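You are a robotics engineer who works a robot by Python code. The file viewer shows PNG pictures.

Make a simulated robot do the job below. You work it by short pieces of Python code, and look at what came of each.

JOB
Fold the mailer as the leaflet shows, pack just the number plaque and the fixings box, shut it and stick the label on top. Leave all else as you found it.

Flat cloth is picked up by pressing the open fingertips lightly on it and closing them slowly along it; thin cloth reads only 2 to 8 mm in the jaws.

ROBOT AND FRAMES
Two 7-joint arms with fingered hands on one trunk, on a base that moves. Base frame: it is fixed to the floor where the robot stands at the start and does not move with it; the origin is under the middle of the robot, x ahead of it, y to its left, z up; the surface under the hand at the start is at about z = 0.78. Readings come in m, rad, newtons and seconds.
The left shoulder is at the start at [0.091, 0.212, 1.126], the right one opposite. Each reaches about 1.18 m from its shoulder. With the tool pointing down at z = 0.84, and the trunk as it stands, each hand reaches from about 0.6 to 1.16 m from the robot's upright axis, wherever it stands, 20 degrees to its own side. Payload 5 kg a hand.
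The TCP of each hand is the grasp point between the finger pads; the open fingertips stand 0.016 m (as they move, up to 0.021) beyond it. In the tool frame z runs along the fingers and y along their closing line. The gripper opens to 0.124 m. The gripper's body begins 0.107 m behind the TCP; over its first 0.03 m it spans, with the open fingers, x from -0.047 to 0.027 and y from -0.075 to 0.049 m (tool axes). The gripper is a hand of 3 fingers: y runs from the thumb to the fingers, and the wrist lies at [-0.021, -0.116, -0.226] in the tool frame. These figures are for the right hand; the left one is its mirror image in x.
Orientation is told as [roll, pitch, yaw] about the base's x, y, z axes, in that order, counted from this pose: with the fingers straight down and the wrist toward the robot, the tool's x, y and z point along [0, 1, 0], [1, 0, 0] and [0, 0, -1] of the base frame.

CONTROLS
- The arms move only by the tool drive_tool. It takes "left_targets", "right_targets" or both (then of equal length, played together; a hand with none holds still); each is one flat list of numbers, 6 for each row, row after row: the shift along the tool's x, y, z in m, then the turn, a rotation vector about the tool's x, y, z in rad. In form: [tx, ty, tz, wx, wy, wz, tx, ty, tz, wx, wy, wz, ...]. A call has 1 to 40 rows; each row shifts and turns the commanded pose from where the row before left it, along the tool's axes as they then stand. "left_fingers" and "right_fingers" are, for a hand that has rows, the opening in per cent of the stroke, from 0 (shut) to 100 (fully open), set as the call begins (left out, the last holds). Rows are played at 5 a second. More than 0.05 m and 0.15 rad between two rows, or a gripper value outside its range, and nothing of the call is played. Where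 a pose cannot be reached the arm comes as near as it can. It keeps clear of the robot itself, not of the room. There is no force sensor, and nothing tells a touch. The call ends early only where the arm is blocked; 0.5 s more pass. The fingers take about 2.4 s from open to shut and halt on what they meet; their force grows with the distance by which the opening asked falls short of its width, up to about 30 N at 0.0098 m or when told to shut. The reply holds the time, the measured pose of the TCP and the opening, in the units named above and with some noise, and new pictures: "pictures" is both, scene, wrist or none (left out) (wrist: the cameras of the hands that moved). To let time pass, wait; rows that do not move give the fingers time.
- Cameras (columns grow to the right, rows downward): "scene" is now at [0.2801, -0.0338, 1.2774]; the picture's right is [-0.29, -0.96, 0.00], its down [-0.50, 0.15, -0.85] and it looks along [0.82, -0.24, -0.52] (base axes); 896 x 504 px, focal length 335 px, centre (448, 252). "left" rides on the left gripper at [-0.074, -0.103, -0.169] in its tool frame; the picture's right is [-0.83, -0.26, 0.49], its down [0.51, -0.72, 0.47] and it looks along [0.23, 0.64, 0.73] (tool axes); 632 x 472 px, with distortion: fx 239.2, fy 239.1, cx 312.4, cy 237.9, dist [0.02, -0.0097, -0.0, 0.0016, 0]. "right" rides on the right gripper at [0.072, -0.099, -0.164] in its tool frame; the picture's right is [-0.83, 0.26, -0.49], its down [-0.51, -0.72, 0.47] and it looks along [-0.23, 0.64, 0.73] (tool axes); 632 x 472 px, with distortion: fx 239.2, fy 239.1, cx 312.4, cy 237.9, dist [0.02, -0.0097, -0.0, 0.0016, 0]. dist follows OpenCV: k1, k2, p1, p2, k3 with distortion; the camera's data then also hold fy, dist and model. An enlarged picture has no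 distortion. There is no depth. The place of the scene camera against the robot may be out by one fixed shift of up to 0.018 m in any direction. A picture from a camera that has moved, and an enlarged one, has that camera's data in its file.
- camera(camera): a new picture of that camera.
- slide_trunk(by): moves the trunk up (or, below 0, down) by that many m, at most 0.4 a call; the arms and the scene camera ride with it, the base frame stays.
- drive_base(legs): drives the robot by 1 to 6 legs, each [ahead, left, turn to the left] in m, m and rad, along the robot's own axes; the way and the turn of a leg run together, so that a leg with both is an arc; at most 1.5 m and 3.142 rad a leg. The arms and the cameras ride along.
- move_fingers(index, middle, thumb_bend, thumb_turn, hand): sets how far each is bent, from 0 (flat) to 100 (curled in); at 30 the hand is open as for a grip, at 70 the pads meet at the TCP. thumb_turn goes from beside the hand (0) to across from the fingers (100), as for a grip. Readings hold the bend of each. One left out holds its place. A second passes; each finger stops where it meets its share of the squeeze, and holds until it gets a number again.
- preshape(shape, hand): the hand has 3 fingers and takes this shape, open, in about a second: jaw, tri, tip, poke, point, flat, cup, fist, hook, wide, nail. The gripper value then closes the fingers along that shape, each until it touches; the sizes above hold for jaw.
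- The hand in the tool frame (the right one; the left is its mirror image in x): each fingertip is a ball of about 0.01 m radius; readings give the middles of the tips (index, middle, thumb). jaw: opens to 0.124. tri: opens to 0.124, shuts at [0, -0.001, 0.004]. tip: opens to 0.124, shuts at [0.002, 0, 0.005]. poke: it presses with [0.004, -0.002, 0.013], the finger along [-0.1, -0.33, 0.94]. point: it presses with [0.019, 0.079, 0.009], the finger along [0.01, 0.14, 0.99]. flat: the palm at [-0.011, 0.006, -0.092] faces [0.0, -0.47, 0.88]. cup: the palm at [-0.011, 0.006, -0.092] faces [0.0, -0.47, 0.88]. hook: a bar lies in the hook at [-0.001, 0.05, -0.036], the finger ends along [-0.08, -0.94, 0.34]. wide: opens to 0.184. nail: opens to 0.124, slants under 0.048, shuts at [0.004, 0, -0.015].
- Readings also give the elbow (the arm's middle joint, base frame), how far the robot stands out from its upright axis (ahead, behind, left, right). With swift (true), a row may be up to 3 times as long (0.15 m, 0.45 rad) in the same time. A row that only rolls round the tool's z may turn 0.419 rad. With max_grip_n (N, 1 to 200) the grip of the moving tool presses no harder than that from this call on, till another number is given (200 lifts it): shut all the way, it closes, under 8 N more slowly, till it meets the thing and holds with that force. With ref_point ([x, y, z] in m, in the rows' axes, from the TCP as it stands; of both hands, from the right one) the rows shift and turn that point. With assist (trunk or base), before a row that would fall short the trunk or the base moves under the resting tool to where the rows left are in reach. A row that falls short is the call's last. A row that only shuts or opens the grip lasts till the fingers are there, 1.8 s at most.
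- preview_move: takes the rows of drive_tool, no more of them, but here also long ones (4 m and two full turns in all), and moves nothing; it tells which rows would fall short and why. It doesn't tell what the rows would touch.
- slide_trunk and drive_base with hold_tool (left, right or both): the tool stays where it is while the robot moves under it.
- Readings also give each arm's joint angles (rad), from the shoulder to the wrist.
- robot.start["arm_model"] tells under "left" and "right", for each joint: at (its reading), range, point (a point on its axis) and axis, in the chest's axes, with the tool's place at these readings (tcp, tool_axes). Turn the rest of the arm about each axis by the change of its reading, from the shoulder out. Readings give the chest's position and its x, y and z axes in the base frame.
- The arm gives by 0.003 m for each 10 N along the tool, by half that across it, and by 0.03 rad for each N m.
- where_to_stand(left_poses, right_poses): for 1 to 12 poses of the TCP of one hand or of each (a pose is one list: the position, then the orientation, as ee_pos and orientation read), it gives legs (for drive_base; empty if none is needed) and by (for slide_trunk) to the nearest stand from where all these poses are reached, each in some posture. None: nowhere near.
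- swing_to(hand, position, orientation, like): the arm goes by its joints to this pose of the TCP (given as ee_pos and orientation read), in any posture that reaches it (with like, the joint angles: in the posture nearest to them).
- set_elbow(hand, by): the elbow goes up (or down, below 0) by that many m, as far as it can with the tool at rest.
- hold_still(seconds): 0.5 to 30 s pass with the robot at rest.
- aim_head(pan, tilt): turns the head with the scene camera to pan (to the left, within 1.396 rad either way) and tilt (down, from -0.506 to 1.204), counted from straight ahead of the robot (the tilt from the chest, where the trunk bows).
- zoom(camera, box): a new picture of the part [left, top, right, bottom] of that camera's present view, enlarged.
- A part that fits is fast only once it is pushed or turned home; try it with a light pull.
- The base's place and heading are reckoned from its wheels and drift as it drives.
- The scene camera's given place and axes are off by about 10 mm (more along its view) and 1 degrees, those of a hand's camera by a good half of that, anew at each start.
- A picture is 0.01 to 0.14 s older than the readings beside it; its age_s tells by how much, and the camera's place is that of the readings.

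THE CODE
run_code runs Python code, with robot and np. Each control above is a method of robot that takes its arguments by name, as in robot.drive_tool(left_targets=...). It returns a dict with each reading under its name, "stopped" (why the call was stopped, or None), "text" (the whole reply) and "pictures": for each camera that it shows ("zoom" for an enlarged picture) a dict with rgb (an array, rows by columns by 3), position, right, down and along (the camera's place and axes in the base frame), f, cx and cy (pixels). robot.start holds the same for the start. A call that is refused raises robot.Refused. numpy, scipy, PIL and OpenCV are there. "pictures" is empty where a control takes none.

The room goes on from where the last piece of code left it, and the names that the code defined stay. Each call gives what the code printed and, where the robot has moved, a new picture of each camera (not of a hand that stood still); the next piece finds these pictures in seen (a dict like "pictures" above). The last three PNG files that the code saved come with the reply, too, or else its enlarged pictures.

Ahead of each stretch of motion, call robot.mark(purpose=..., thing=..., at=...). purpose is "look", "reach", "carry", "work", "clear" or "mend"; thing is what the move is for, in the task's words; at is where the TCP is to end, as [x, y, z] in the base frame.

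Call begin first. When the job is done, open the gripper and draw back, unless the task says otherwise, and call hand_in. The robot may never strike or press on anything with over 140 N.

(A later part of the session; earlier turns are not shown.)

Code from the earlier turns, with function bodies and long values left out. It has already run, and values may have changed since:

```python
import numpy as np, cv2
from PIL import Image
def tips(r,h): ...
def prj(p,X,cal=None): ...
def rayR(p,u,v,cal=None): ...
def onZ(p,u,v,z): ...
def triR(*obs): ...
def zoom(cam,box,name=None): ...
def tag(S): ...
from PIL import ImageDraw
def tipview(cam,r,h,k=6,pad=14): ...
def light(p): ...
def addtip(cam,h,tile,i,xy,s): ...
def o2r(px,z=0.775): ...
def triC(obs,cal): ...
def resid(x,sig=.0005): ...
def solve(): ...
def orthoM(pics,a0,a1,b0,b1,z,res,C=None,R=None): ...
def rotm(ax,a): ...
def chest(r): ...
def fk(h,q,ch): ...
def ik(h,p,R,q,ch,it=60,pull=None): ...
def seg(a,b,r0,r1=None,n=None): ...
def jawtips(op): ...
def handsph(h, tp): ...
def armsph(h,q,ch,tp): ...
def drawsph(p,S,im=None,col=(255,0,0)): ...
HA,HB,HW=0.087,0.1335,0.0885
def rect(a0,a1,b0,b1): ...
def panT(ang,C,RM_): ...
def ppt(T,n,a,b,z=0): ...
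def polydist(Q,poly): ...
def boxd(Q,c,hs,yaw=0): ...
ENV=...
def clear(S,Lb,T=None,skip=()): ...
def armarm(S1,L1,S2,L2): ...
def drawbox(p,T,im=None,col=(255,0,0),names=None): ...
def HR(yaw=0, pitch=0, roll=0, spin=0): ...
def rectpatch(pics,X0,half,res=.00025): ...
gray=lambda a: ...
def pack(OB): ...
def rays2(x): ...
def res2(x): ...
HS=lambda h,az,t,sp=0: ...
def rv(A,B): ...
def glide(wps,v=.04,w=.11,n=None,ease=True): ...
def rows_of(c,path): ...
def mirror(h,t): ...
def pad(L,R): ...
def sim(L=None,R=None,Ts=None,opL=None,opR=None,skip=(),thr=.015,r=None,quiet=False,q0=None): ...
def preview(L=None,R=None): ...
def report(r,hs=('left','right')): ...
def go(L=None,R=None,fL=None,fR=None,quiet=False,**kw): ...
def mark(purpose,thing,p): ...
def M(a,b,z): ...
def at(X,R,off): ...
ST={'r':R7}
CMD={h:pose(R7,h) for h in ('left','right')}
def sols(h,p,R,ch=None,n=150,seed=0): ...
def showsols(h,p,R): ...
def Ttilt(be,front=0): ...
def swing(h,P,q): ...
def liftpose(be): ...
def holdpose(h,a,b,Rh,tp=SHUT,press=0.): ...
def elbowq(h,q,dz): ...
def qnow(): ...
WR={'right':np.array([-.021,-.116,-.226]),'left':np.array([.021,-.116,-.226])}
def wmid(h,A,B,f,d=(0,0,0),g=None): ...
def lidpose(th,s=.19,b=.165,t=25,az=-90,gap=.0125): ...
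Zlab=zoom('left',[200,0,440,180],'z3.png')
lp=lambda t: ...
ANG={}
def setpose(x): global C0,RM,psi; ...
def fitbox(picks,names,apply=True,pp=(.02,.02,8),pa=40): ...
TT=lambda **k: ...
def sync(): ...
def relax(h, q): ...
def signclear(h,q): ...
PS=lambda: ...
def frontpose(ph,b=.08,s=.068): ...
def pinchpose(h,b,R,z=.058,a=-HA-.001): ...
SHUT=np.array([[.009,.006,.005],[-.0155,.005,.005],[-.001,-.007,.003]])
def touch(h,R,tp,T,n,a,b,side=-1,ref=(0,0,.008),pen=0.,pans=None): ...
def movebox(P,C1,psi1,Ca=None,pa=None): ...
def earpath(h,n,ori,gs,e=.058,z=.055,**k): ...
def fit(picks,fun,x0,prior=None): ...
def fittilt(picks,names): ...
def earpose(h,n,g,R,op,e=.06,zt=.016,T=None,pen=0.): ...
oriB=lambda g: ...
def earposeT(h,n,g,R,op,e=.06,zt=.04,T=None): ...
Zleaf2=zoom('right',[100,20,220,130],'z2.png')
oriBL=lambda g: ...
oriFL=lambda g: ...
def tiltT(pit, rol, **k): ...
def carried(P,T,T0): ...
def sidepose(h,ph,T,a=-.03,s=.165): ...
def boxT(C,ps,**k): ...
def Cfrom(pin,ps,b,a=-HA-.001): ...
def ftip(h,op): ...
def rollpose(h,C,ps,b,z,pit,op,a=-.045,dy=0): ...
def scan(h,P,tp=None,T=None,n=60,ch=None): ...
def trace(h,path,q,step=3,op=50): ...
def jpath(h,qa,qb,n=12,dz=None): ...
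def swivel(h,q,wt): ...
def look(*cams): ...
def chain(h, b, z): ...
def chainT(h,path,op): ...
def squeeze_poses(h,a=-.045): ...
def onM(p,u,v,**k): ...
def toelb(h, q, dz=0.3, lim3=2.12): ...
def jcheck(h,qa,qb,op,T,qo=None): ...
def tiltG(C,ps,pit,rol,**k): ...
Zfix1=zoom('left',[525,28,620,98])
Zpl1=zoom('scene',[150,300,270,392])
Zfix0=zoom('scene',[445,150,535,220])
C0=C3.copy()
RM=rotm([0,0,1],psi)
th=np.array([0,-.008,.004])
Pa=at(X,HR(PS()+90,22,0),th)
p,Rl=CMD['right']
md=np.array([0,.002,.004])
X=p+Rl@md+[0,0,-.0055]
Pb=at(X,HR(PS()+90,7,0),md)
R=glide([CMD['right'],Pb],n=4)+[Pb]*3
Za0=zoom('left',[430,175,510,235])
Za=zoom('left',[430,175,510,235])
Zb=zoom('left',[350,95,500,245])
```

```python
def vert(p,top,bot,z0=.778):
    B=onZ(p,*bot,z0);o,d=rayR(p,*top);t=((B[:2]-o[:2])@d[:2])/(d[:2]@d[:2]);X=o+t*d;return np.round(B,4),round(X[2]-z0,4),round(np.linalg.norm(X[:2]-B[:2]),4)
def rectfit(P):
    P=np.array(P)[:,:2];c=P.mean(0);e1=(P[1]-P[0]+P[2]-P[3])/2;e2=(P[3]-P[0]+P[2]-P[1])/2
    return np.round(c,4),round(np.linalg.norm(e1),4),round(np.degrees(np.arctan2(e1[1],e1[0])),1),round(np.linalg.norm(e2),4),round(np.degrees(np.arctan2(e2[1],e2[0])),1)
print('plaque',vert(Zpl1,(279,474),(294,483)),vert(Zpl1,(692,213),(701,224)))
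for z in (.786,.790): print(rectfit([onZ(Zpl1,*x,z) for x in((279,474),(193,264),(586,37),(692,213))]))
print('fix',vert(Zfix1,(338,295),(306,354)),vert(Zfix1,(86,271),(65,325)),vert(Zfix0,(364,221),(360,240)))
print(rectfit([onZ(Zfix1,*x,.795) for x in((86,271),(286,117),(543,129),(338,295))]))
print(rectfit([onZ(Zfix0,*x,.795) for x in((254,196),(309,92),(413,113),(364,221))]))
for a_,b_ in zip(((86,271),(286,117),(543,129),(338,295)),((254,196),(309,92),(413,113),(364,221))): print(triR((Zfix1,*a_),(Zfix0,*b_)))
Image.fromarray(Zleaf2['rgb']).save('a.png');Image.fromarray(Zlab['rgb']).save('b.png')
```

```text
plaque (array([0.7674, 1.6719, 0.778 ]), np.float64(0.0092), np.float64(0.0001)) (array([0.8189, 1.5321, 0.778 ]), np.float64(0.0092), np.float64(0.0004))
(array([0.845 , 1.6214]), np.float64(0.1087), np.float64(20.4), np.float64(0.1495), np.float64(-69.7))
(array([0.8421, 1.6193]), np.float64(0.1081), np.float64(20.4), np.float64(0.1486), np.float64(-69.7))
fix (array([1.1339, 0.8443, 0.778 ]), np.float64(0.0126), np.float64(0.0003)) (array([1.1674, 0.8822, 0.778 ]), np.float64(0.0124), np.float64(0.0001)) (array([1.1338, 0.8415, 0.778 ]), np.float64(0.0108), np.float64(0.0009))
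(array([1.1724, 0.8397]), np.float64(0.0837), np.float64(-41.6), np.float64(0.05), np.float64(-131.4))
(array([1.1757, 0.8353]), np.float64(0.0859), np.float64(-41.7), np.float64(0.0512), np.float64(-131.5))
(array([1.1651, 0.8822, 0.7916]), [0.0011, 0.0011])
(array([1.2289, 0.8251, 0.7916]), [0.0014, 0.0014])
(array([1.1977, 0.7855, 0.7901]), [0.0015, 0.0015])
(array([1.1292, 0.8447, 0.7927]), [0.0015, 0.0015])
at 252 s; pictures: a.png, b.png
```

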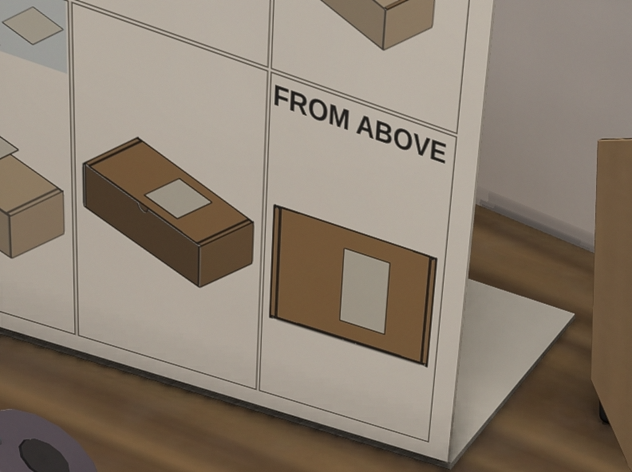

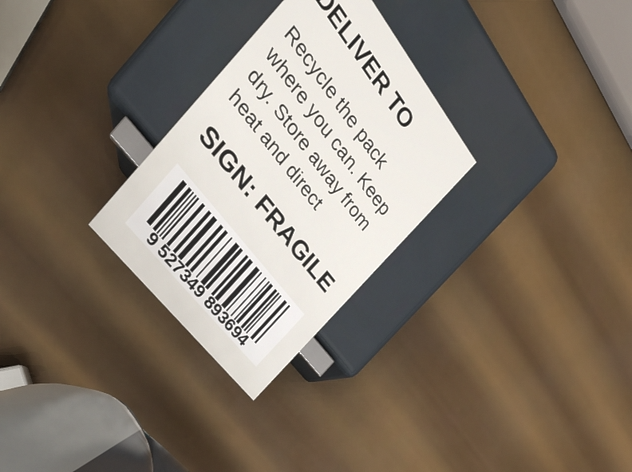

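```python
ENV['plaque']=([.844,1.621,.7826],[.0543,.0745,.0046],20.4);ENV['fix']=([1.180,.834,.7843],[.0425,.0255,.0063],-41.6)
ch=chest(ST['r'])
C4=np.r_[.865,1.225,.7798];PS4=-4;R4=rotm([0,0,1],np.radians(PS4));M4=lambda a,b,z:C4+R4@np.array([a,b,z])
def thumbc(h,op): return mirror(h,jawtips(op))[2]+[0,0,.003]
tests={'L plaque grasp':('left',(np.array([.844,1.621,.795]),HR(20.4,0,0))),
'L plaque place':('left',(M4(0,.02,.018),HR(PS4-90,0,0))),
'L flap start':('left',at(M4(.115,.2,.18),HR(PS4-24,0,-40),thumbc('left',50))),
'R flap start':('right',at(M4(.115,-.2,.18),HR(PS4+24,0,40),thumbc('right',50))),
'L flap end':('left',at(M4(-.04,.133,.13),HR(PS4-24,25,-40),thumbc('left',50))),
'R flap end':('right',at(M4(-.04,-.133,.13),HR(PS4+24,25,40),thumbc('right',50))),
'R tuck push':('right',at(M4(-.09,0,.11),HR(PS4,30,0),thumbc('right',55))),
'L tuck pinch':('left',(M4(.11,0,.32),HR(PS4,0,0))),'L tuck fold':('left',(M4(.05,0,.26),HR(PS4,75,0))),
'R tuck pinch':('right',(M4(.11,0,.32),HR(PS4,0,0))),'R tuck fold':('right',(M4(.05,0,.26),HR(PS4,75,0)))}
for k,(h,P) in tests.items(): print(k,np.round(P[0]+P[1]@WR[h],2));scan(h,P,n=16)
```

```text
L plaque grasp [0.73 1.6  1.02]
   [ 0.33  0.1   0.25  1.95 -0.09 -1.4   0.28] elb [0.32 1.58 0.86] lim 0.50 clr 0.127 (np.str_('fore'), 'table')
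   [ 0.76  1.12 -0.96  1.95  0.37 -1.22  1.47] elb [0.44 1.92 1.13] lim 0.56 clr -0.045 (np.str_('elbow'), 'wallL')
L plaque place [0.9  1.36 1.02]
   [ 0.86  0.33 -0.59  1.45  1.1  -1.39 -0.95] elb [0.54 1.62 0.97] lim 0.62 clr 0.130 (np.str_('fore'), 'table')
   [ 1.16  0.56 -1.17  1.45 -1.67  1.02  2.31] elb [0.62 1.7  1.08] lim 0.70 clr 0.171 (np.str_('cam'), 'table')
L flap start [1.01 1.6  1.12]
   [ 0.96  0.36 -0.09  1.26  1.13 -1.41 -0.03] elb [0.58 1.64 1.01] lim 0.59 clr 0.060 (np.str_('fing'), 'leaflet')
   [ 1.44  0.84 -1.34  1.26  2.08 -0.75 -0.06] elb [0.62 1.8  1.2 ] lim 0.79 clr 0.060 (np.str_('fing'), 'leaflet')
R flap start [0.95 0.84 1.12]
   [ 1.13  0.28 -0.19  0.98  1.19 -1.45 -0.23] elb [0.52 0.93 1.06] lim 0.55 clr 0.046 (np.str_('elbow'), 'sign')
   [ 1.48  0.63 -1.3   0.98  2.14 -0.96 -0.28] elb [0.52 0.8  1.19] lim 0.72 clr 0.182 (np.str_('elbow'), 'sign')
L flap end [0.79 1.57 1.03]
   [ 0.45  0.15  0.15  1.82  1.16 -1.22 -0.3 ] elb [0.38 1.59 0.87] lim 0.55 clr 0.108 (np.str_('fore'), 'table')
   [ 1.55  1.05 -1.85  1.82  1.1   0.19  0.8 ] elb [0.56 1.88 1.24] lim 0.70 clr 0.000 (np.str_('elbow'), 'wallL')
R flap end [0.74 0.89 1.03]
   [ 0.58  0.19  0.06  1.65  1.29 -1.3  -0.4 ] elb [0.33 0.99 0.9 ] lim 0.60 clr -0.113 (np.str_('elbow'), 'sign')
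   [ 1.65  0.94 -1.95  1.65  0.44  0.35  1.47] elb [0.42 0.7  1.26] lim 0.62 clr 0.114 (np.str_('fore'), 'sign')
R tuck push [0.6  1.22 1.05]
   [ 0.58  0.41 -0.82  2.12 -0.36 -1.19  0.9 ] elb [0.3  0.92 0.91] lim 0.39 clr -0.098 (np.str_('elbow'), 'sign')
L tuck pinch [0.86 1.25 1.33]
   [ 1.66  0.5  -1.32  1.67 -2.33  1.5  -1.95] elb [0.71 1.66 1.26] lim 0.51 clr 0.233 (np.str_('elbow'), 'wallL')
L tuck fold [0.67 1.26 0.99]
   [ 0.34 -0.06 -0.38  1.86 -1.73 -0.43  1.52] elb [0.3  1.48 0.86] lim 0.34 clr 0.144 (np.str_('wrist'), 'table')
   [ 0.56  0.29 -0.75  1.86 -1.42 -0.87  1.51] elb [0.42 1.61 0.89] lim 0.65 clr 0.124 (np.str_('fore'), 'table')
R tuck pinch [0.86 1.2  1.33]
   [ 1.75  0.47 -1.44  1.63 -2.23  1.34 -2.04] elb [0.58 0.86 1.29] lim 0.63 clr 0.284 (np.str_('elbow'), 'sign')
R tuck fold [0.67 1.22 0.99]
   [ 0.47  0.19 -0.59  1.86 -1.49 -0.53  1.56] elb [0.28 1.02 0.87] lim 0.59 clr -0.079 (np.str_('elbow'), 'sign')
   [ 0.34 -0.07 -0.34  1.86  1.41  0.22 -1.54] elb [0.25 1.15 0.86] lim 0.33 clr 0.048 (np.str_('elbow'), 'sign')
at 252 s; pictures: none, as the robot has not moved
```

```python
C4=np.r_[.855,1.205,.7798];PS4=-4
Ru=(CMD['right'][0]+[0,0,.09],CMD['right'][1]);Rw=(np.array([.90,.88,.915]),HR(55,0,0))
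R=glide([CMD['right'],Ru,(np.array([.83,1.05,.93]),HR(75,3,0)),Rw])
La=movebox((CMD['left'][0]+[.004,0,.004],CMD['left'][1]),C4,np.radians(PS4))
k=6;L=[CMD['left']]*k+glide([CMD['left'],La],n=len(R)-k if len(R)-k>=7 else 7)
L,R,n=pad(L,R)
Ts=[boxT(C0+(P[0]-CMD['left'][0])*[1,1,0],PS()) for P in L]
q=sim(L,R,Ts,SHUT,[24]*5+[40]*30,thr=.03)
PLc=np.array([.844,1.621,.778]);Lh=(PLc+[0,0,.075],HR(20.4,0,0))
L2=[La]*2+glide([La,(La[0]+La[1]@[0,0,-.065],La[1]),(np.array([.79,1.42,.93]),HR(10,0,-6)),Lh])
q2=sim(L2,None,boxT(C4,PS4),[10,20,25,30,35,42,50,57,64,71,78,85,92,100],40,thr=.03,q0=q)
trace('left',L2,q['left'],3)
```

```text
left rows 14 ik err 0.0000 limit margin 0.35 max step 0.03 q [ 0.54  0.31 -0.65  2.05  0.05 -1.46  0.98] elbow [0.41 1.63 0.89]
right rows 14 ik err 0.0001 limit margin 0.32 max step 0.17 q [ 1.94  0.85 -2.16  1.3  -0.67  0.7   1.95] elbow [0.46 0.72 1.34]
L/tip/front -7@0; L/fing/front -4@0; L/thumb/front -2@13; R/fing/innR 8@0; R/tip/innR 8@1; R/fing/strR 9@1; R/tip/strR 11@1; R/fing/efR 13@0; R/tip/efR 13@1; R/tip/outR 13@0; R/thumb/outR 15@0; R/fing/outR 16@0; R/thumb/strR 16@1; R/thumb/efR 18@0; R/fing/front 22@0; R/tip/front 23@0; R/thumb/innR 23@0
left rows 16 ik err 0.0002 limit margin 0.27 max step 0.17 q [ 0.55  1.04 -0.58  2.03  0.39 -1.36  1.27] elbow [0.41 1.91 1.09]
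L/elbow/wallL -37@15; L/upper/wallL -22@15; L/fore/wallL -17@15; L/tip/front 2@0; L/thumb/front 3@0; L/fing/front 11@0
0 [ 0.54  0.31 -0.65  2.05  0.05 -1.46  0.98] elb [0.41 1.63 0.89] e 0.000 clr 0.200 cam sign
3 [ 0.58  0.31 -0.63  2.11  0.08 -1.56  0.97] elb [0.43 1.63 0.9 ] e 0.000 clr 0.225 cam sign
6 [ 0.66  0.52 -0.65  2.21  0.2  -1.67  1.1 ] elb [0.47 1.71 0.95] e 0.000 clr 0.163 elbow wallL
9 [ 0.71  0.84 -0.67  2.24  0.36 -1.61  1.26] elb [0.47 1.84 1.04] e 0.000 clr 0.038 elbow wallL
12 [ 0.61  0.99 -0.6   2.15  0.4  -1.47  1.27] elb [0.43 1.9  1.08] e 0.000 clr -0.020 elbow wallL
15 [ 0.55  1.04 -0.58  2.03  0.39 -1.36  1.27] elb [0.41 1.91 1.09] e 0.000 clr -0.037 elbow wallL
at 252 s; pictures: none, as the robot has not moved
```

```python
q=sim(L,R,Ts,SHUT,[24]*5+[40]*30,quiet=True);safe()
Lu=(La[0]+La[1]@[0,0,-.075]+[0,0.01,0.005],La[1]);L2=[La]*2+glide([La,Lu],n=6)
q2=sim(L2,None,boxT(C4,PS4),[10,20,25,30,35,42,50,57],40,thr=.03,q0=q);safe()
Lh=(PLc+[0,0,.085],HR(20.4,0,0));qh,e=ik('left',*Lh,[.33,.1,.25,1.95,-.09,-1.4,.28],ch);qh=swivel('left',qh,1.68);print(np.round(qh,2))
jcheck('left',q2['left'],qh,90,boxT(C4,PS4))
mark('carry','mailer (to the packing place)',La[0])
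go(L,R,quiet=True)
C0=C4.copy();psi=np.radians(PS4);RM=rotm([0,0,1],psi)
mark('clear','mailer front wall',Lu[0])
go(L2,None,fL=100,quiet=True)
S=look('scene','left');Sbox=S
Zs=zoom('scene',[290,190,510,360]);drawbox(Zs,TT()).save('a.png');drawbox(S['left'],TT()).resize((1264,944)).save('b.png')
```

```text
left rows 8 ik err 0.0000 limit margin 0.34 max step 0.04 q [ 0.6   0.34 -0.59  2.17  0.14 -1.62  0.95] elbow [0.44 1.64 0.91]
L/tip/front 2@0; L/thumb/front 3@0; L/fing/front 11@0
[ 0.35  0.34  0.11  2.04  0.04 -1.56  0.5 ]
[0.769 1.25  0.923] [(0.069, 'tip', 'front'), (0.071, 'tip', 'innL')]
[0.799 1.3   0.918] [(0.029, 'tip', 'strL'), (0.03, 'tip', 'innL')]
[0.823 1.356 0.91 ] [(0.027, 'tip', 'front'), (0.028, 'tip', 'outL')]
[0.84  1.417 0.9  ] [(0.05, 'fing', 'flL'), (0.053, 'tip', 'outL')]
[0.85  1.482 0.888] [(0.091, 'fing', 'flL'), (0.091, 'tip', 'table')]
[0.851 1.55  0.876] [(0.07, 'tip', 'plaque'), (0.079, 'tip', 'table')]
[0.844 1.621 0.863] [(0.059, 'tip', 'plaque'), (0.067, 'tip', 'table')]
at 262 s; pictures: scene, right, left, a.png, b.png
```

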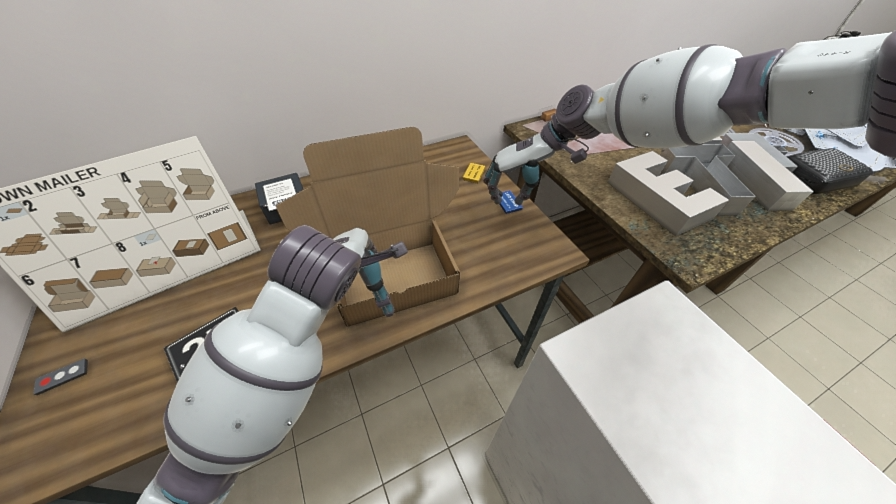

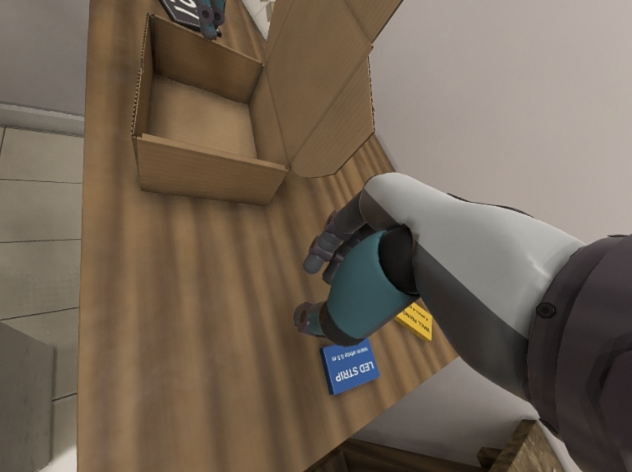

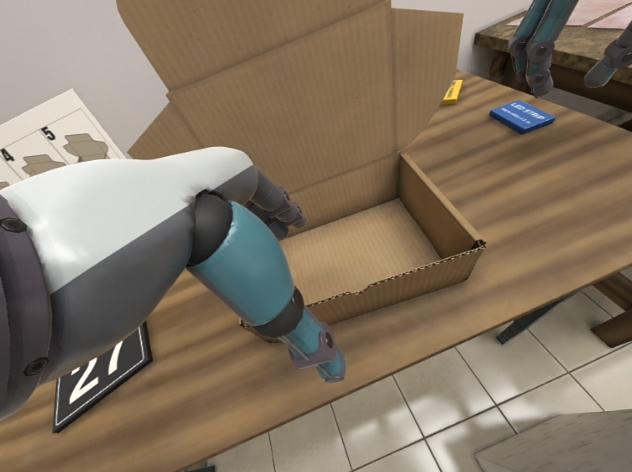

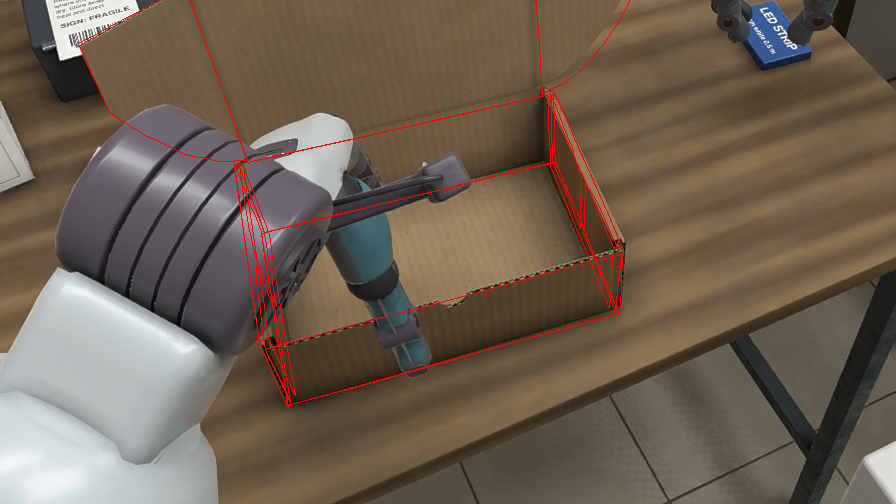

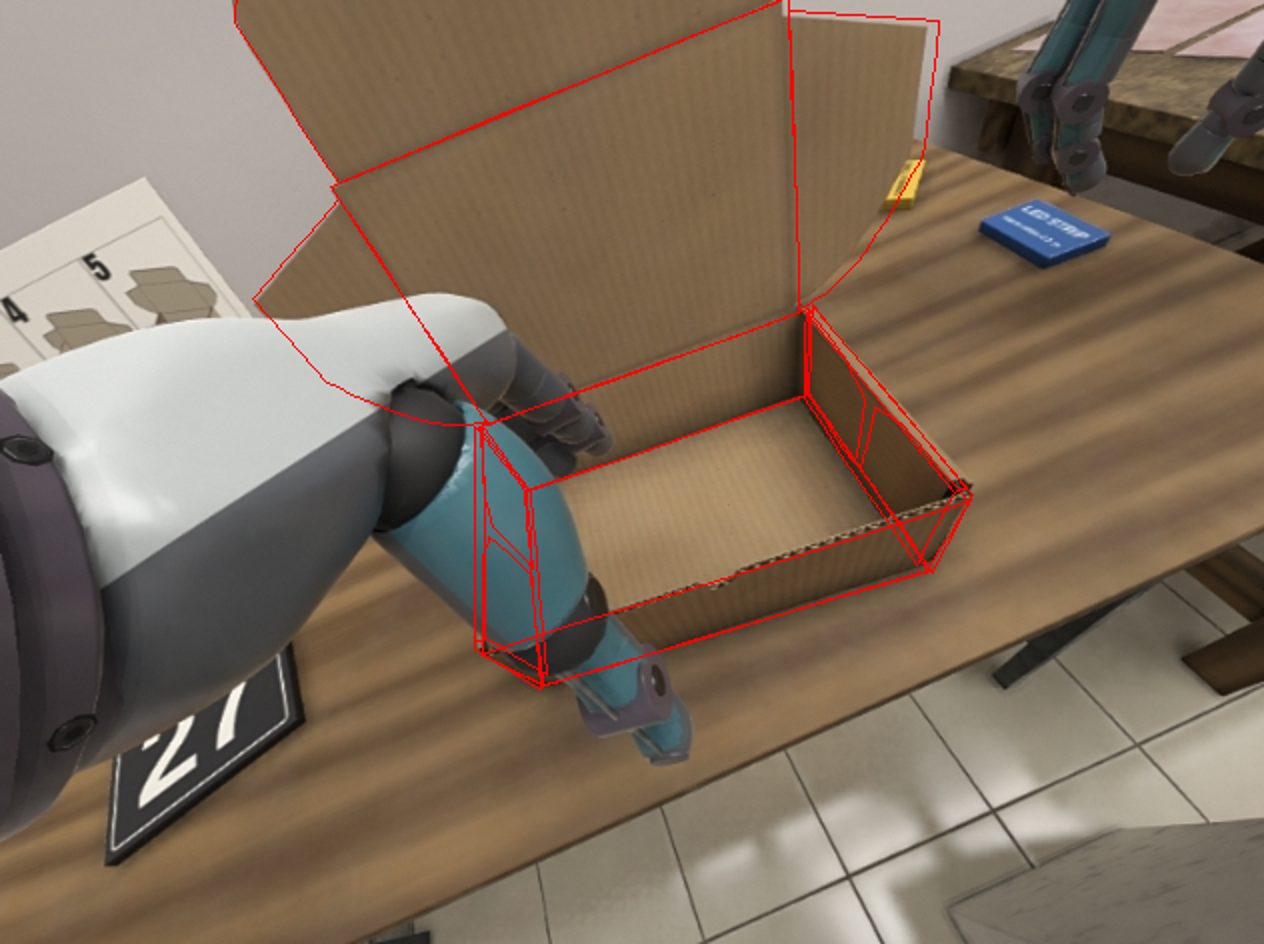

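```python
Lh=(PLc+[0,0,.105],HR(20.4,0,0));qh,e=ik('left',*Lh,qh,ch);qh=swivel('left',qh,1.66)
jcheck('left',qnow()['left'],qh,100,TT())
mark('reach','number plaque',PLc+[0,0,.017])
swing('left',Lh,qh)
S=look('scene','left','right')
PL=np.array([[.7674,1.6719],[.8691,1.7098],[.9206,1.5701],[.8189,1.5321]])
def poly(p,P,im=None,col=(255,0,0)):
    im=im or Image.fromarray(p['rgb']);d=ImageDraw.Draw(im);P=np.vstack([P,P[:1]]);X=np.vstack([np.linspace(a,b,8) for a,b in zip(P[:-1],P[1:])]);d.line([tuple(c) for c in prj(p,X)],fill=col);return im
uv=prj(S['left'],np.c_[PL,[.7872]*4]);print(uv)
Zp=zoom('left',[max(0,uv[:,0].min()-20),uv[:,1].min()-20,uv[:,0].max()+20,min(472,uv[:,1].max()+20)]);poly(Zp,np.c_[PL,[.7872]*4]).save('a.png')
Zs=zoom('scene',[315,215,485,345]);drawbox(Zs,TT(),names=['base','front','back','strL','strR']).save('b.png')
Zr=zoom('right',[110,0,330,215]);drawbox(Zr,TT(),names=['base','front','back','strL','strR']).save('c.png')
```

```text
[0.77  1.249 0.922] [(0.07, 'tip', 'innL'), (0.071, 'tip', 'strL')]
[0.801 1.299 0.922] [(0.034, 'tip', 'innL'), (0.034, 'tip', 'strL')]
[0.826 1.355 0.919] [(0.036, 'tip', 'front'), (0.037, 'tip', 'outL')]
[0.844 1.417 0.912] [(0.042, 'fing', 'flL'), (0.046, 'tip', 'flL')]
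[0.853 1.482 0.904] [(0.088, 'fing', 'flL'), (0.096, 'tip', 'flL')]
[0.854 1.551 0.893] [(0.088, 'tip', 'plaque'), (0.097, 'tip', 'table')]
[0.845 1.621 0.882] [(0.078, 'tip', 'plaque'), (0.086, 'tip', 'table')]
None , tilt: [-0.251, 0.848]
left pos [0.844  1.6212 0.883 ] err mm [-0.   0.2  0. ] rot [ 0.1 -0.5  0.2] w 0.1183 bend [31.0, 30.0, 33.0, 97.0] elbow [0.35 1.74 0.92] q [ 0.35  0.49  0.02  2.07  0.15 -1.58  0.65]
   tips tool [[-9.6, 69.5, 5.5], [16.5, 70.6, 5.0], [0.0, -72.1, 2.0]]
right pos [0.9012 0.8789 0.9141] err mm [ 1.2 -1.1 -0.9] rot [ 0.1  0.2 -0.2] w 0.0294 bend [60.0, 60.0, 60.0, 100.0] elbow [0.46 0.73 1.35] q [ 1.95  0.83 -2.2   1.29 -0.63  0.69  1.92]
   tips tool [[9.0, 23.3, 4.7], [-16.0, 25.3, 4.9], [0.1, -26.1, 3.0]]
[[305.6074 379.4111]
 [286.6676 292.8229]
 [383.9766 240.0502]
 [435.8724 323.0487]]
at 264 s; pictures: scene, left, a.png, b.png, c.png
```

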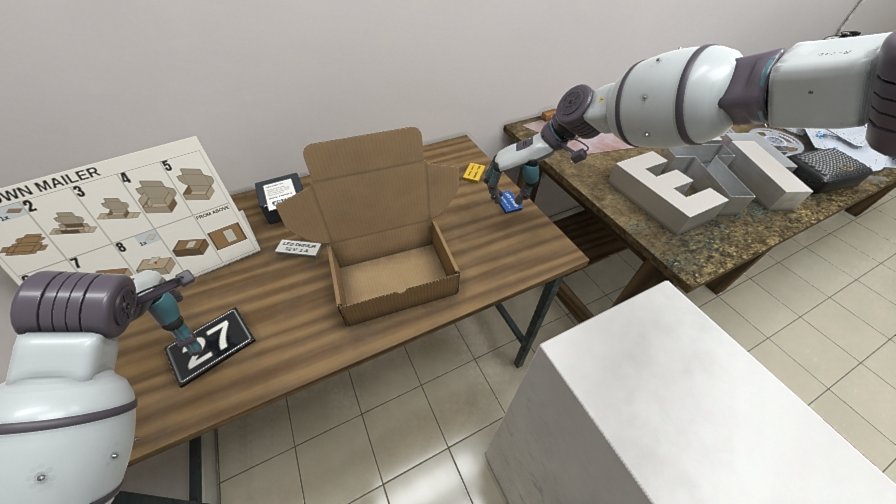

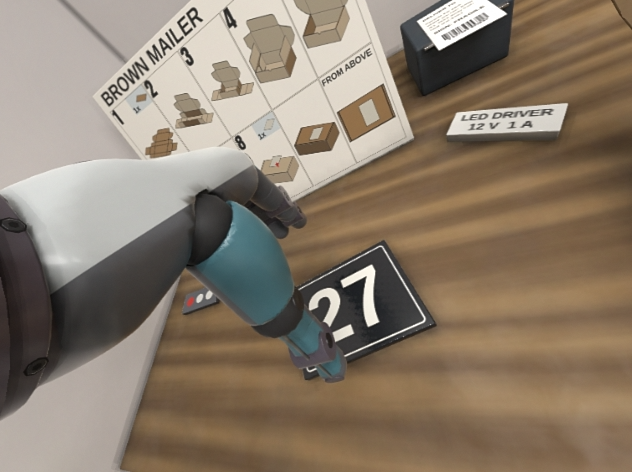

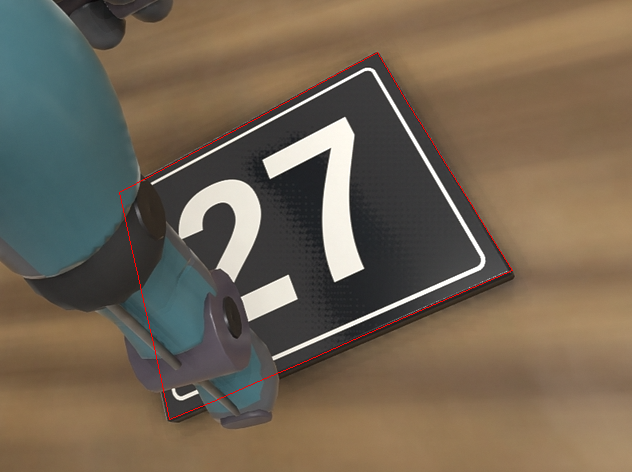

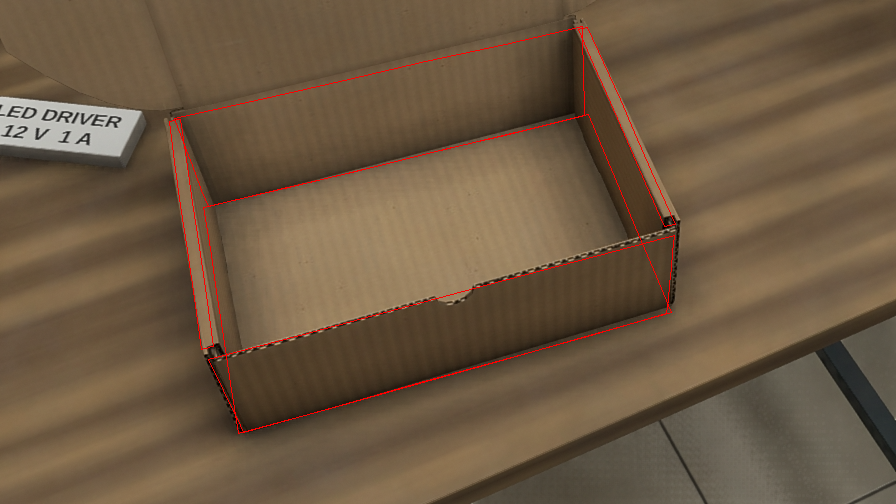

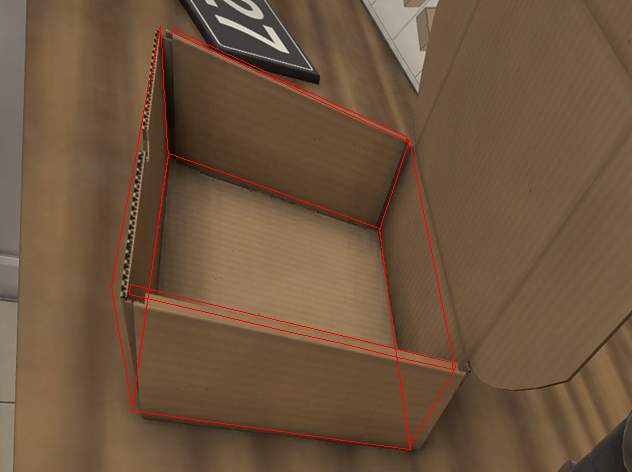

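```python
Zab=zoom('left',[300,60,420,170]);Zdis=zoom('left',[395,0,525,100]);Zlf=zoom('left',[85,0,420,215])
pk=[(Zs,238,434,'base',-HA,HB),(Zs,673,304,'base',-HA,-HB),(Zs,208,360,'front',-HA-HW,.1305),(Zs,676,226,'front',-HA-HW,-.1305),(Zs,170,113,'back',HA+HW,.1305),(Zs,581,17,'back',HA+HW,-.1305),
(Zr,143,418,'base',-HA,-HB),(Zr,416,451,'base',HA,-HB),(Zr,123,297,'front',-HA-HW,-.1305),(Zr,157,31,'front',-HA-HW,.1305),(Zr,470,370,'back',HA+HW,-.1305),(Zr,411,142,'back',HA+HW,.1305)]
fitbox(pk,['front','back'])
Rg=HR(20.4,1.0,0);Lg=at(PLc+[0,0,.0165],Rg,[0,-.0008,0])
L=glide([CMD['left'],Lg],v=.022)
q=sim(L,None,TT(),100,24,thr=.02);safe()
mark('reach','number plaque',Lg[0])
go(L,None)
go([Lg],None,fL=0,max_grip_n=30)
Zp=zoom('left',[270,180,520,420]);Image.fromarray(Zp['rgb']).save('a.png');Image.fromarray(Zab['rgb']).save('b.png');Image.fromarray(Zdis['rgb']).save('c.png')
```

```text
fit [ 0.0026 -0.0015  1.2443 86.6675 87.6936] res mm [3.5 0.2 3.7 1.  1.7 2.5 1.  1.2 1.3 2.5 1.3 1.9]
C0 [0.8576 1.2035 0.7798] psi -2.8 {'back': 87.7, 'lid': -6.9, 'front': 86.7, 'flL': 0, 'efR': 90, 'ebR': 90, 'flR': -2, 'efL': 90, 'ebL': 90, 'outL': 90, 'strL': 90, 'innL': 90, 'outR': 90, 'strR': 90, 'innR': 90}
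left rows 7 ik err 0.0002 limit margin 0.43 max step 0.04 q [ 0.28  0.46 -0.01  1.96  0.06 -1.39  0.68] elbow [0.32 1.73 0.9 ]
L/tip/table -1@6; L/tip/plaque 7@6; L/thumb/plaque 9@6; L/fing/plaque 11@6; L/fing/table 11@6; L/thumb/table 12@6
left pos [0.8463 1.6203 0.7943] err mm [ 1.5 -1.  -0.2] rot [-0.1  0.2  0.2] w 0.1183 bend [31.0, 30.0, 33.0, 97.0] elbow [0.32 1.73 0.9 ] q [ 0.28  0.45 -0.01  1.95  0.06 -1.38  0.67]
   tips tool [[-9.6, 69.5, 5.5], [15.1, 71.7, 5.1], [0.1, -72.6, 1.9]]
right pos [0.9003 0.879  0.9136] err mm [ 0.3 -1.  -1.4] rot [ 0.2  0.2 -0.2] w 0.0294 bend [60.0, 60.0, 60.0, 100.0] elbow [0.47 0.72 1.35] q [ 1.95  0.83 -2.2   1.29 -0.63  0.69  1.92]
   tips tool [[9.0, 23.3, 4.7], [-16.0, 25.3, 4.9], [0.1, -26.1, 3.0]]
left pos [0.847  1.6199 0.7938] err mm [ 2.2 -1.4 -0.7] rot [0.1 0.2 0.1] w 0.112 bend [36.0, 34.0, 33.0, 97.0] elbow [0.32 1.73 0.91] q [ 0.28  0.45 -0.01  1.95  0.06 -1.39  0.67]
   tips tool [[-9.2, 61.5, 5.2], [14.6, 65.7, 3.5], [0.1, -66.5, 4.1]]
right pos [0.9007 0.8792 0.9135] err mm [ 0.7 -0.8 -1.5] rot [ 0.2  0.2 -0.2] w 0.0294 bend [60.0, 60.0, 60.0, 100.0] elbow [0.47 0.72 1.35] q [ 1.95  0.83 -2.2   1.29 -0.63  0.69  1.92]
   tips tool [[9.0, 23.3, 4.7], [-16.0, 25.3, 4.9], [0.1, -26.1, 3.0]]
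at 266 s; pictures: scene, left, a.png, b.png, c.png
```

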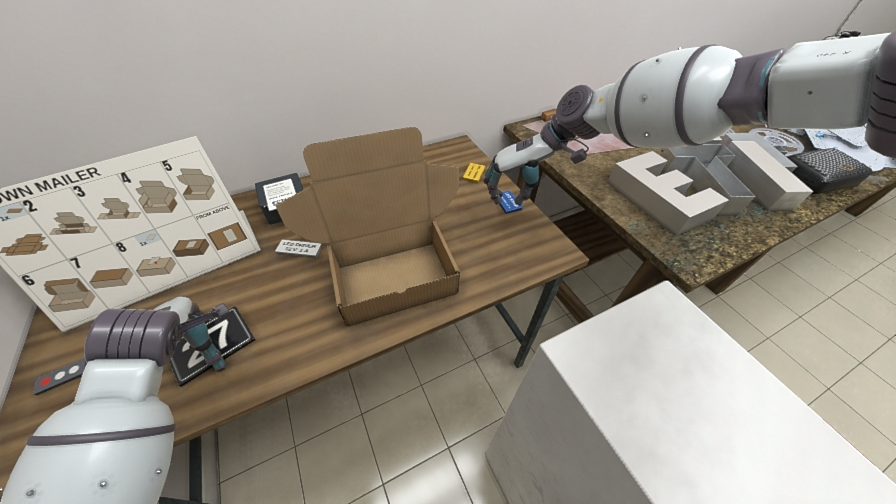

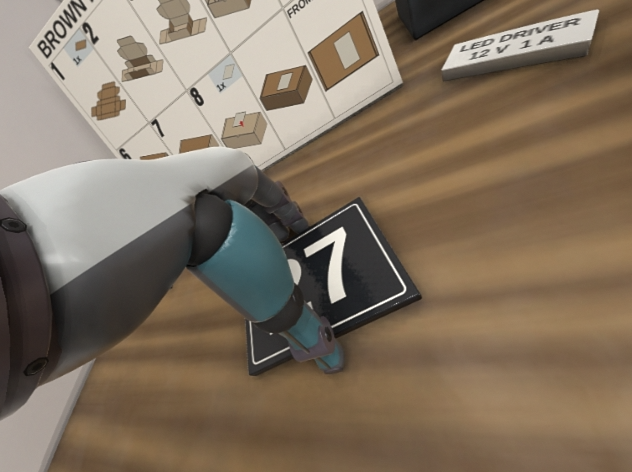

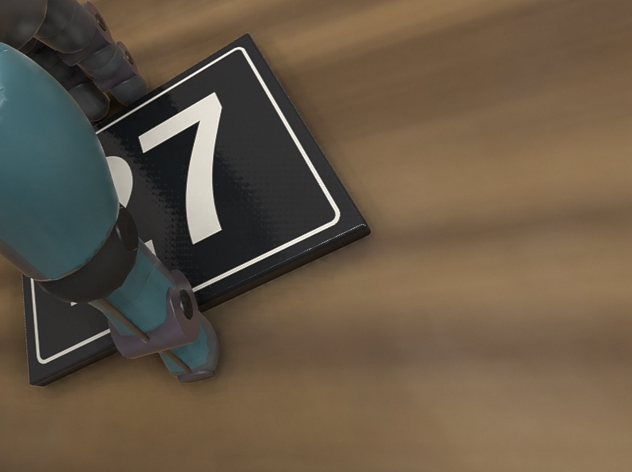

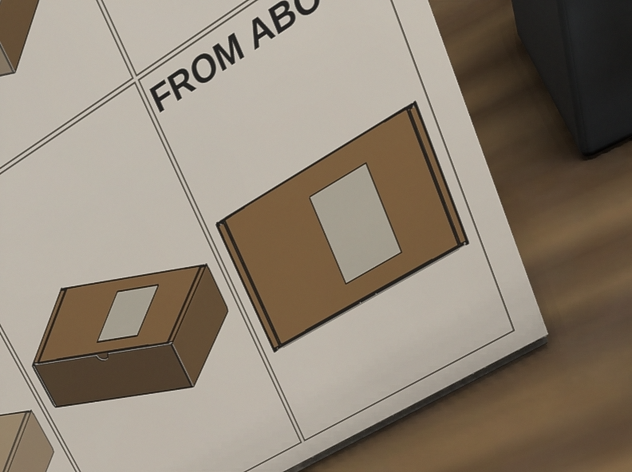

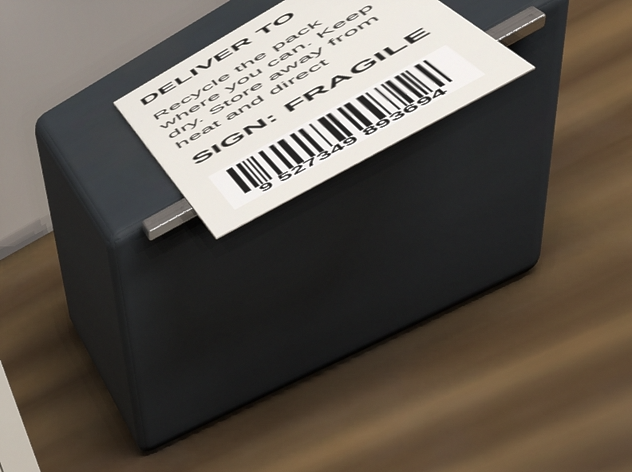

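```python
L=[(Lg[0]+[0,0,z],Lg[1]) for z in (.001,.003,.008,.015,.022)]
mark('carry','number plaque',L[-1][0])
go(L,None)
Zp=zoom('left',[230,180,480,420]);Image.fromarray(Zp['rgb']).save('a.png');Zs=zoom('scene',[150,290,280,395]);Image.fromarray(Zs['rgb']).save('b.png')
```

```text
left pos [0.8453 1.6204 0.8172] err mm [ 0.6 -0.9  0.7] rot [0.1 0.2 0.1] w 0.1004 bend [46.0, 44.0, 36.0, 99.0] elbow [0.33 1.73 0.91] q [ 0.3   0.46 -0.    1.99  0.08 -1.43  0.66]
   tips tool [[-8.5, 44.2, 8.1], [16.2, 50.8, 5.3], [-1.6, -39.1, 6.2]]
right pos [0.9009 0.8793 0.9139] err mm [ 0.9 -0.7 -1.1] rot [ 0.2  0.2 -0.2] w 0.0294 bend [60.0, 60.0, 60.0, 100.0] elbow [0.47 0.73 1.35] q [ 1.95  0.83 -2.2   1.29 -0.63  0.69  1.92]
   tips tool [[9.0, 23.3, 4.7], [-16.0, 25.3, 4.9], [0.1, -26.1, 3.0]]
at 269 s; pictures: scene, left, a.png, b.png
```

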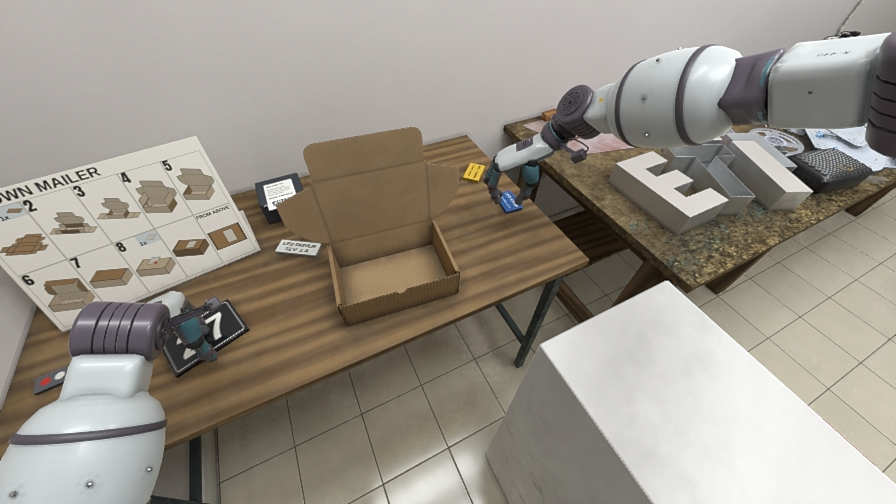

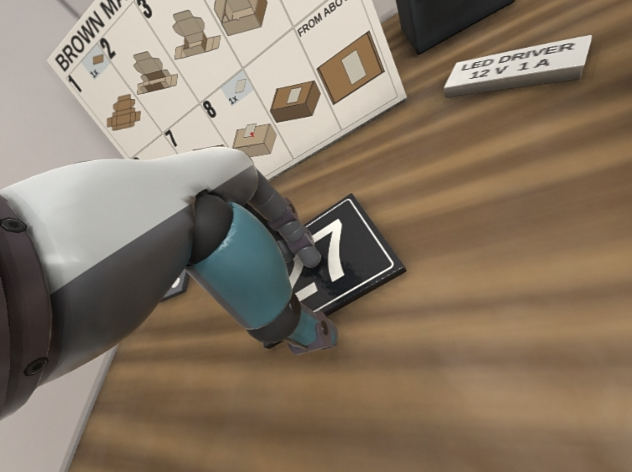

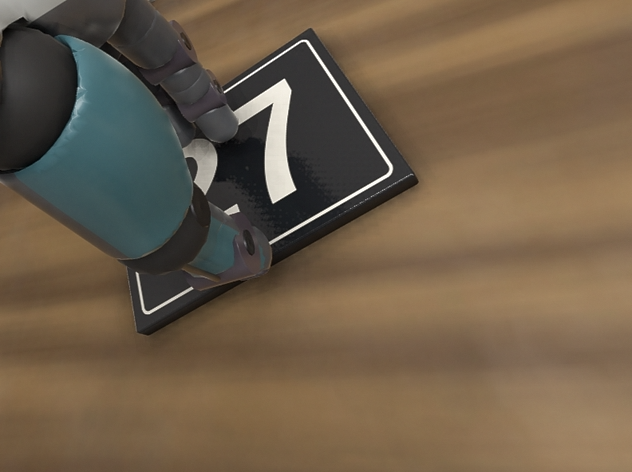

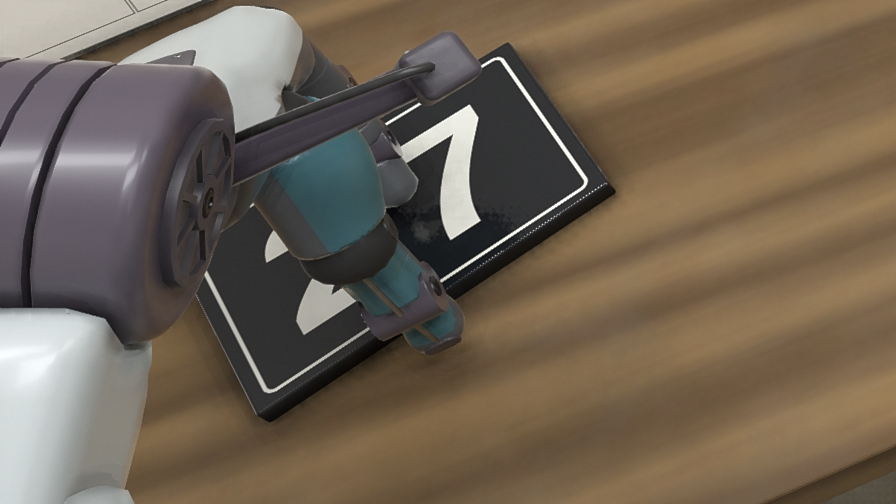

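```python
mark('mend','number plaque (grip slipped)',CMD['left'][0])
Lo=(CMD['left'][0]+[.017,.006,.004],CMD['left'][1])
go(glide([CMD['left'],Lo],n=4)+[Lo]*8,None,fL=100)
Zp=zoom('left',[230,180,480,420]);Image.fromarray(Zp['rgb']).save('a.png');Zs=zoom('scene',[150,290,280,395]);Image.fromarray(Zs['rgb']).save('b.png')
```

```text
left pos [0.862  1.6278 0.82  ] err mm [ 0.3  0.5 -0.5] rot [0.2 0.2 0.1] w 0.1158 bend [31.0, 30.0, 34.0, 98.0] elbow [0.34 1.73 0.91] q [ 0.33  0.46 -0.    1.95  0.09 -1.43  0.65]
   tips tool [[-8.2, 71.3, 4.3], [15.9, 72.1, 5.2], [-0.2, -72.8, 1.9]]
right pos [0.9009 0.8792 0.9137] err mm [ 0.9 -0.8 -1.3] rot [ 0.2  0.2 -0.2] w 0.0294 bend [60.0, 60.0, 60.0, 100.0] elbow [0.46 0.73 1.35] q [ 1.95  0.83 -2.2   1.29 -0.63  0.69  1.92]
   tips tool [[9.0, 23.3, 4.7], [-16.0, 25.3, 4.9], [0.1, -26.1, 3.0]]
at 273 s; pictures: scene, left, a.png, b.png
```

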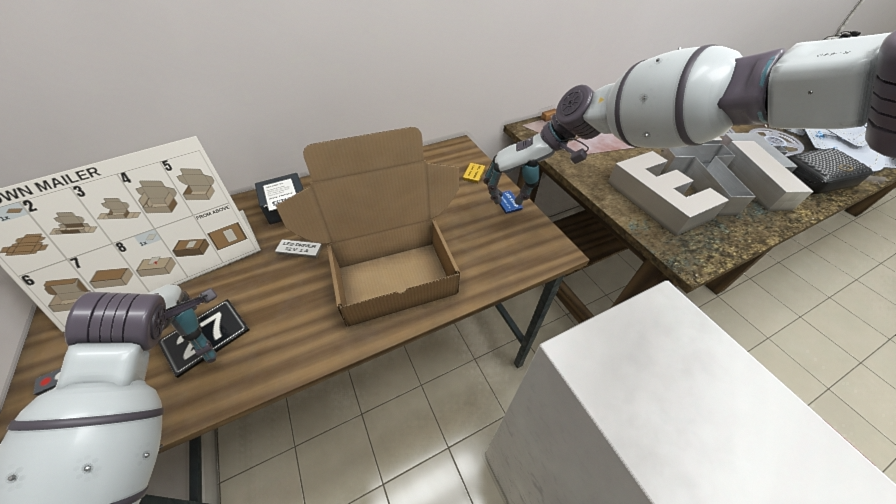

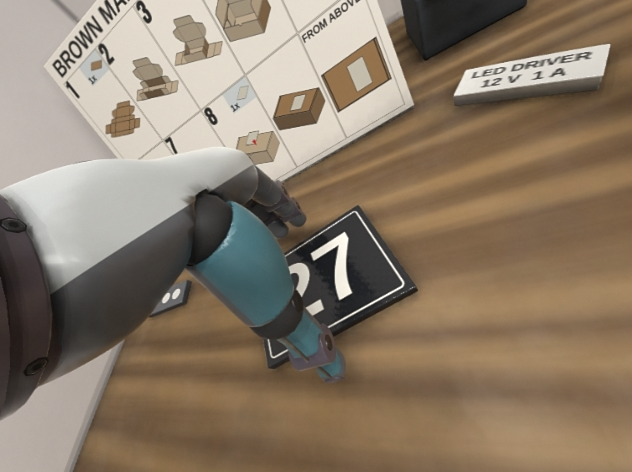

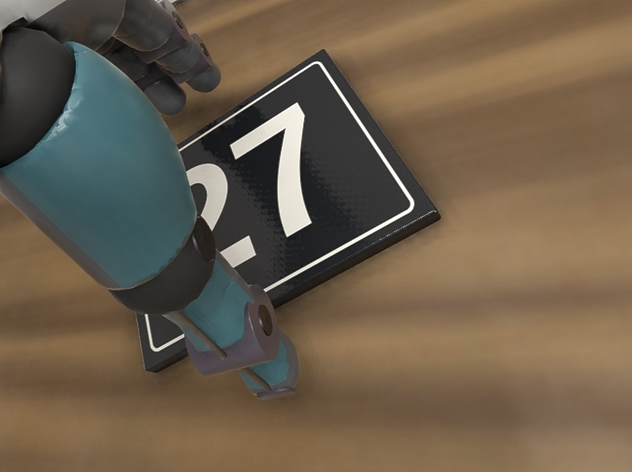

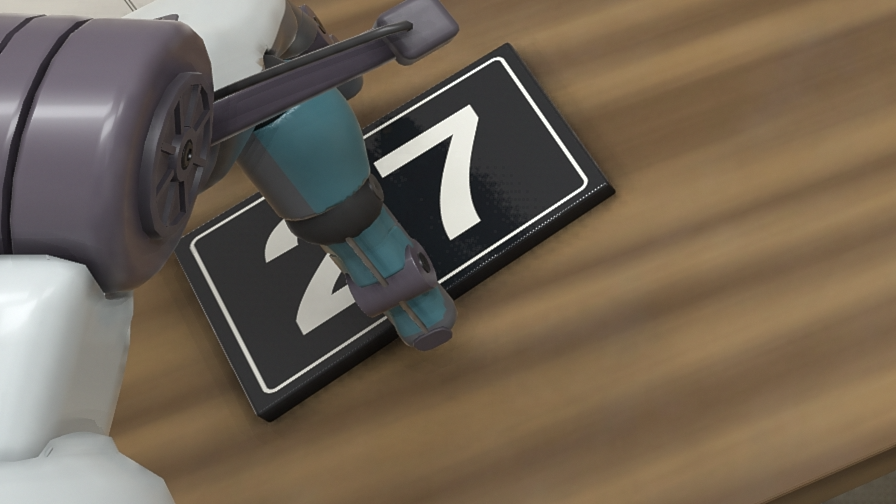

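```python
A=[onZ(Zp,*x,.7872) for x in((146,370),(323,50),(438,210))];print(np.round(A,4),(A[0]+A[1])/2,np.degrees(np.arctan2(*(A[1]-A[2])[1::-1])))
print(rectfit([onZ(Zs,*x,.7872) for x in((257,413),(171,247),(508,43),(606,183))]))
print('tri',triR((Zp,146,370),(Zs,257,413)),triR((Zp,323,50),(Zs,508,43)),triR((Zp,438,210),(Zs,606,183)))
S=look('right');uv=prj(S['right'],CMD['left'][0]);print(uv)
if 0<uv[1]<472:
    Z=zoom('right',[uv[0]-40,max(0,uv[1]-30),uv[0]+40,max(0,uv[1]-30)+60]);Image.fromarray(Z['rgb']).save('a.png')
Z=zoom('left',[250,175,330,240]);Image.fromarray(np.clip(Z['rgb']*1.6,0,255).astype(np.uint8)).save('b.png')
Z=zoom('scene',[478,175,548,215]);Image.fromarray(np.clip(Z['rgb']*1.3,0,255).astype(np.uint8)).save('c.png')
```

```text
[[0.7917 1.6831 0.7872]
 [0.9503 1.5891 0.7872]
 [0.8511 1.545  0.7872]] [0.871  1.6361 0.7872] 23.957999745316663
(array([0.8718, 1.6339]), np.float64(0.107), np.float64(23.3), np.float64(0.1492), np.float64(-66.7))
tri (array([0.7912, 1.6792, 0.7913]), [0.0004, 0.0004]) (array([0.9702, 1.5966, 0.7647]), [0.0002, 0.0002]) (array([0.8513, 1.5446, 0.7875]), [0.0005, 0.0005])
[196.1751  -8.2738]
at 276 s; pictures: b.png, c.png
```

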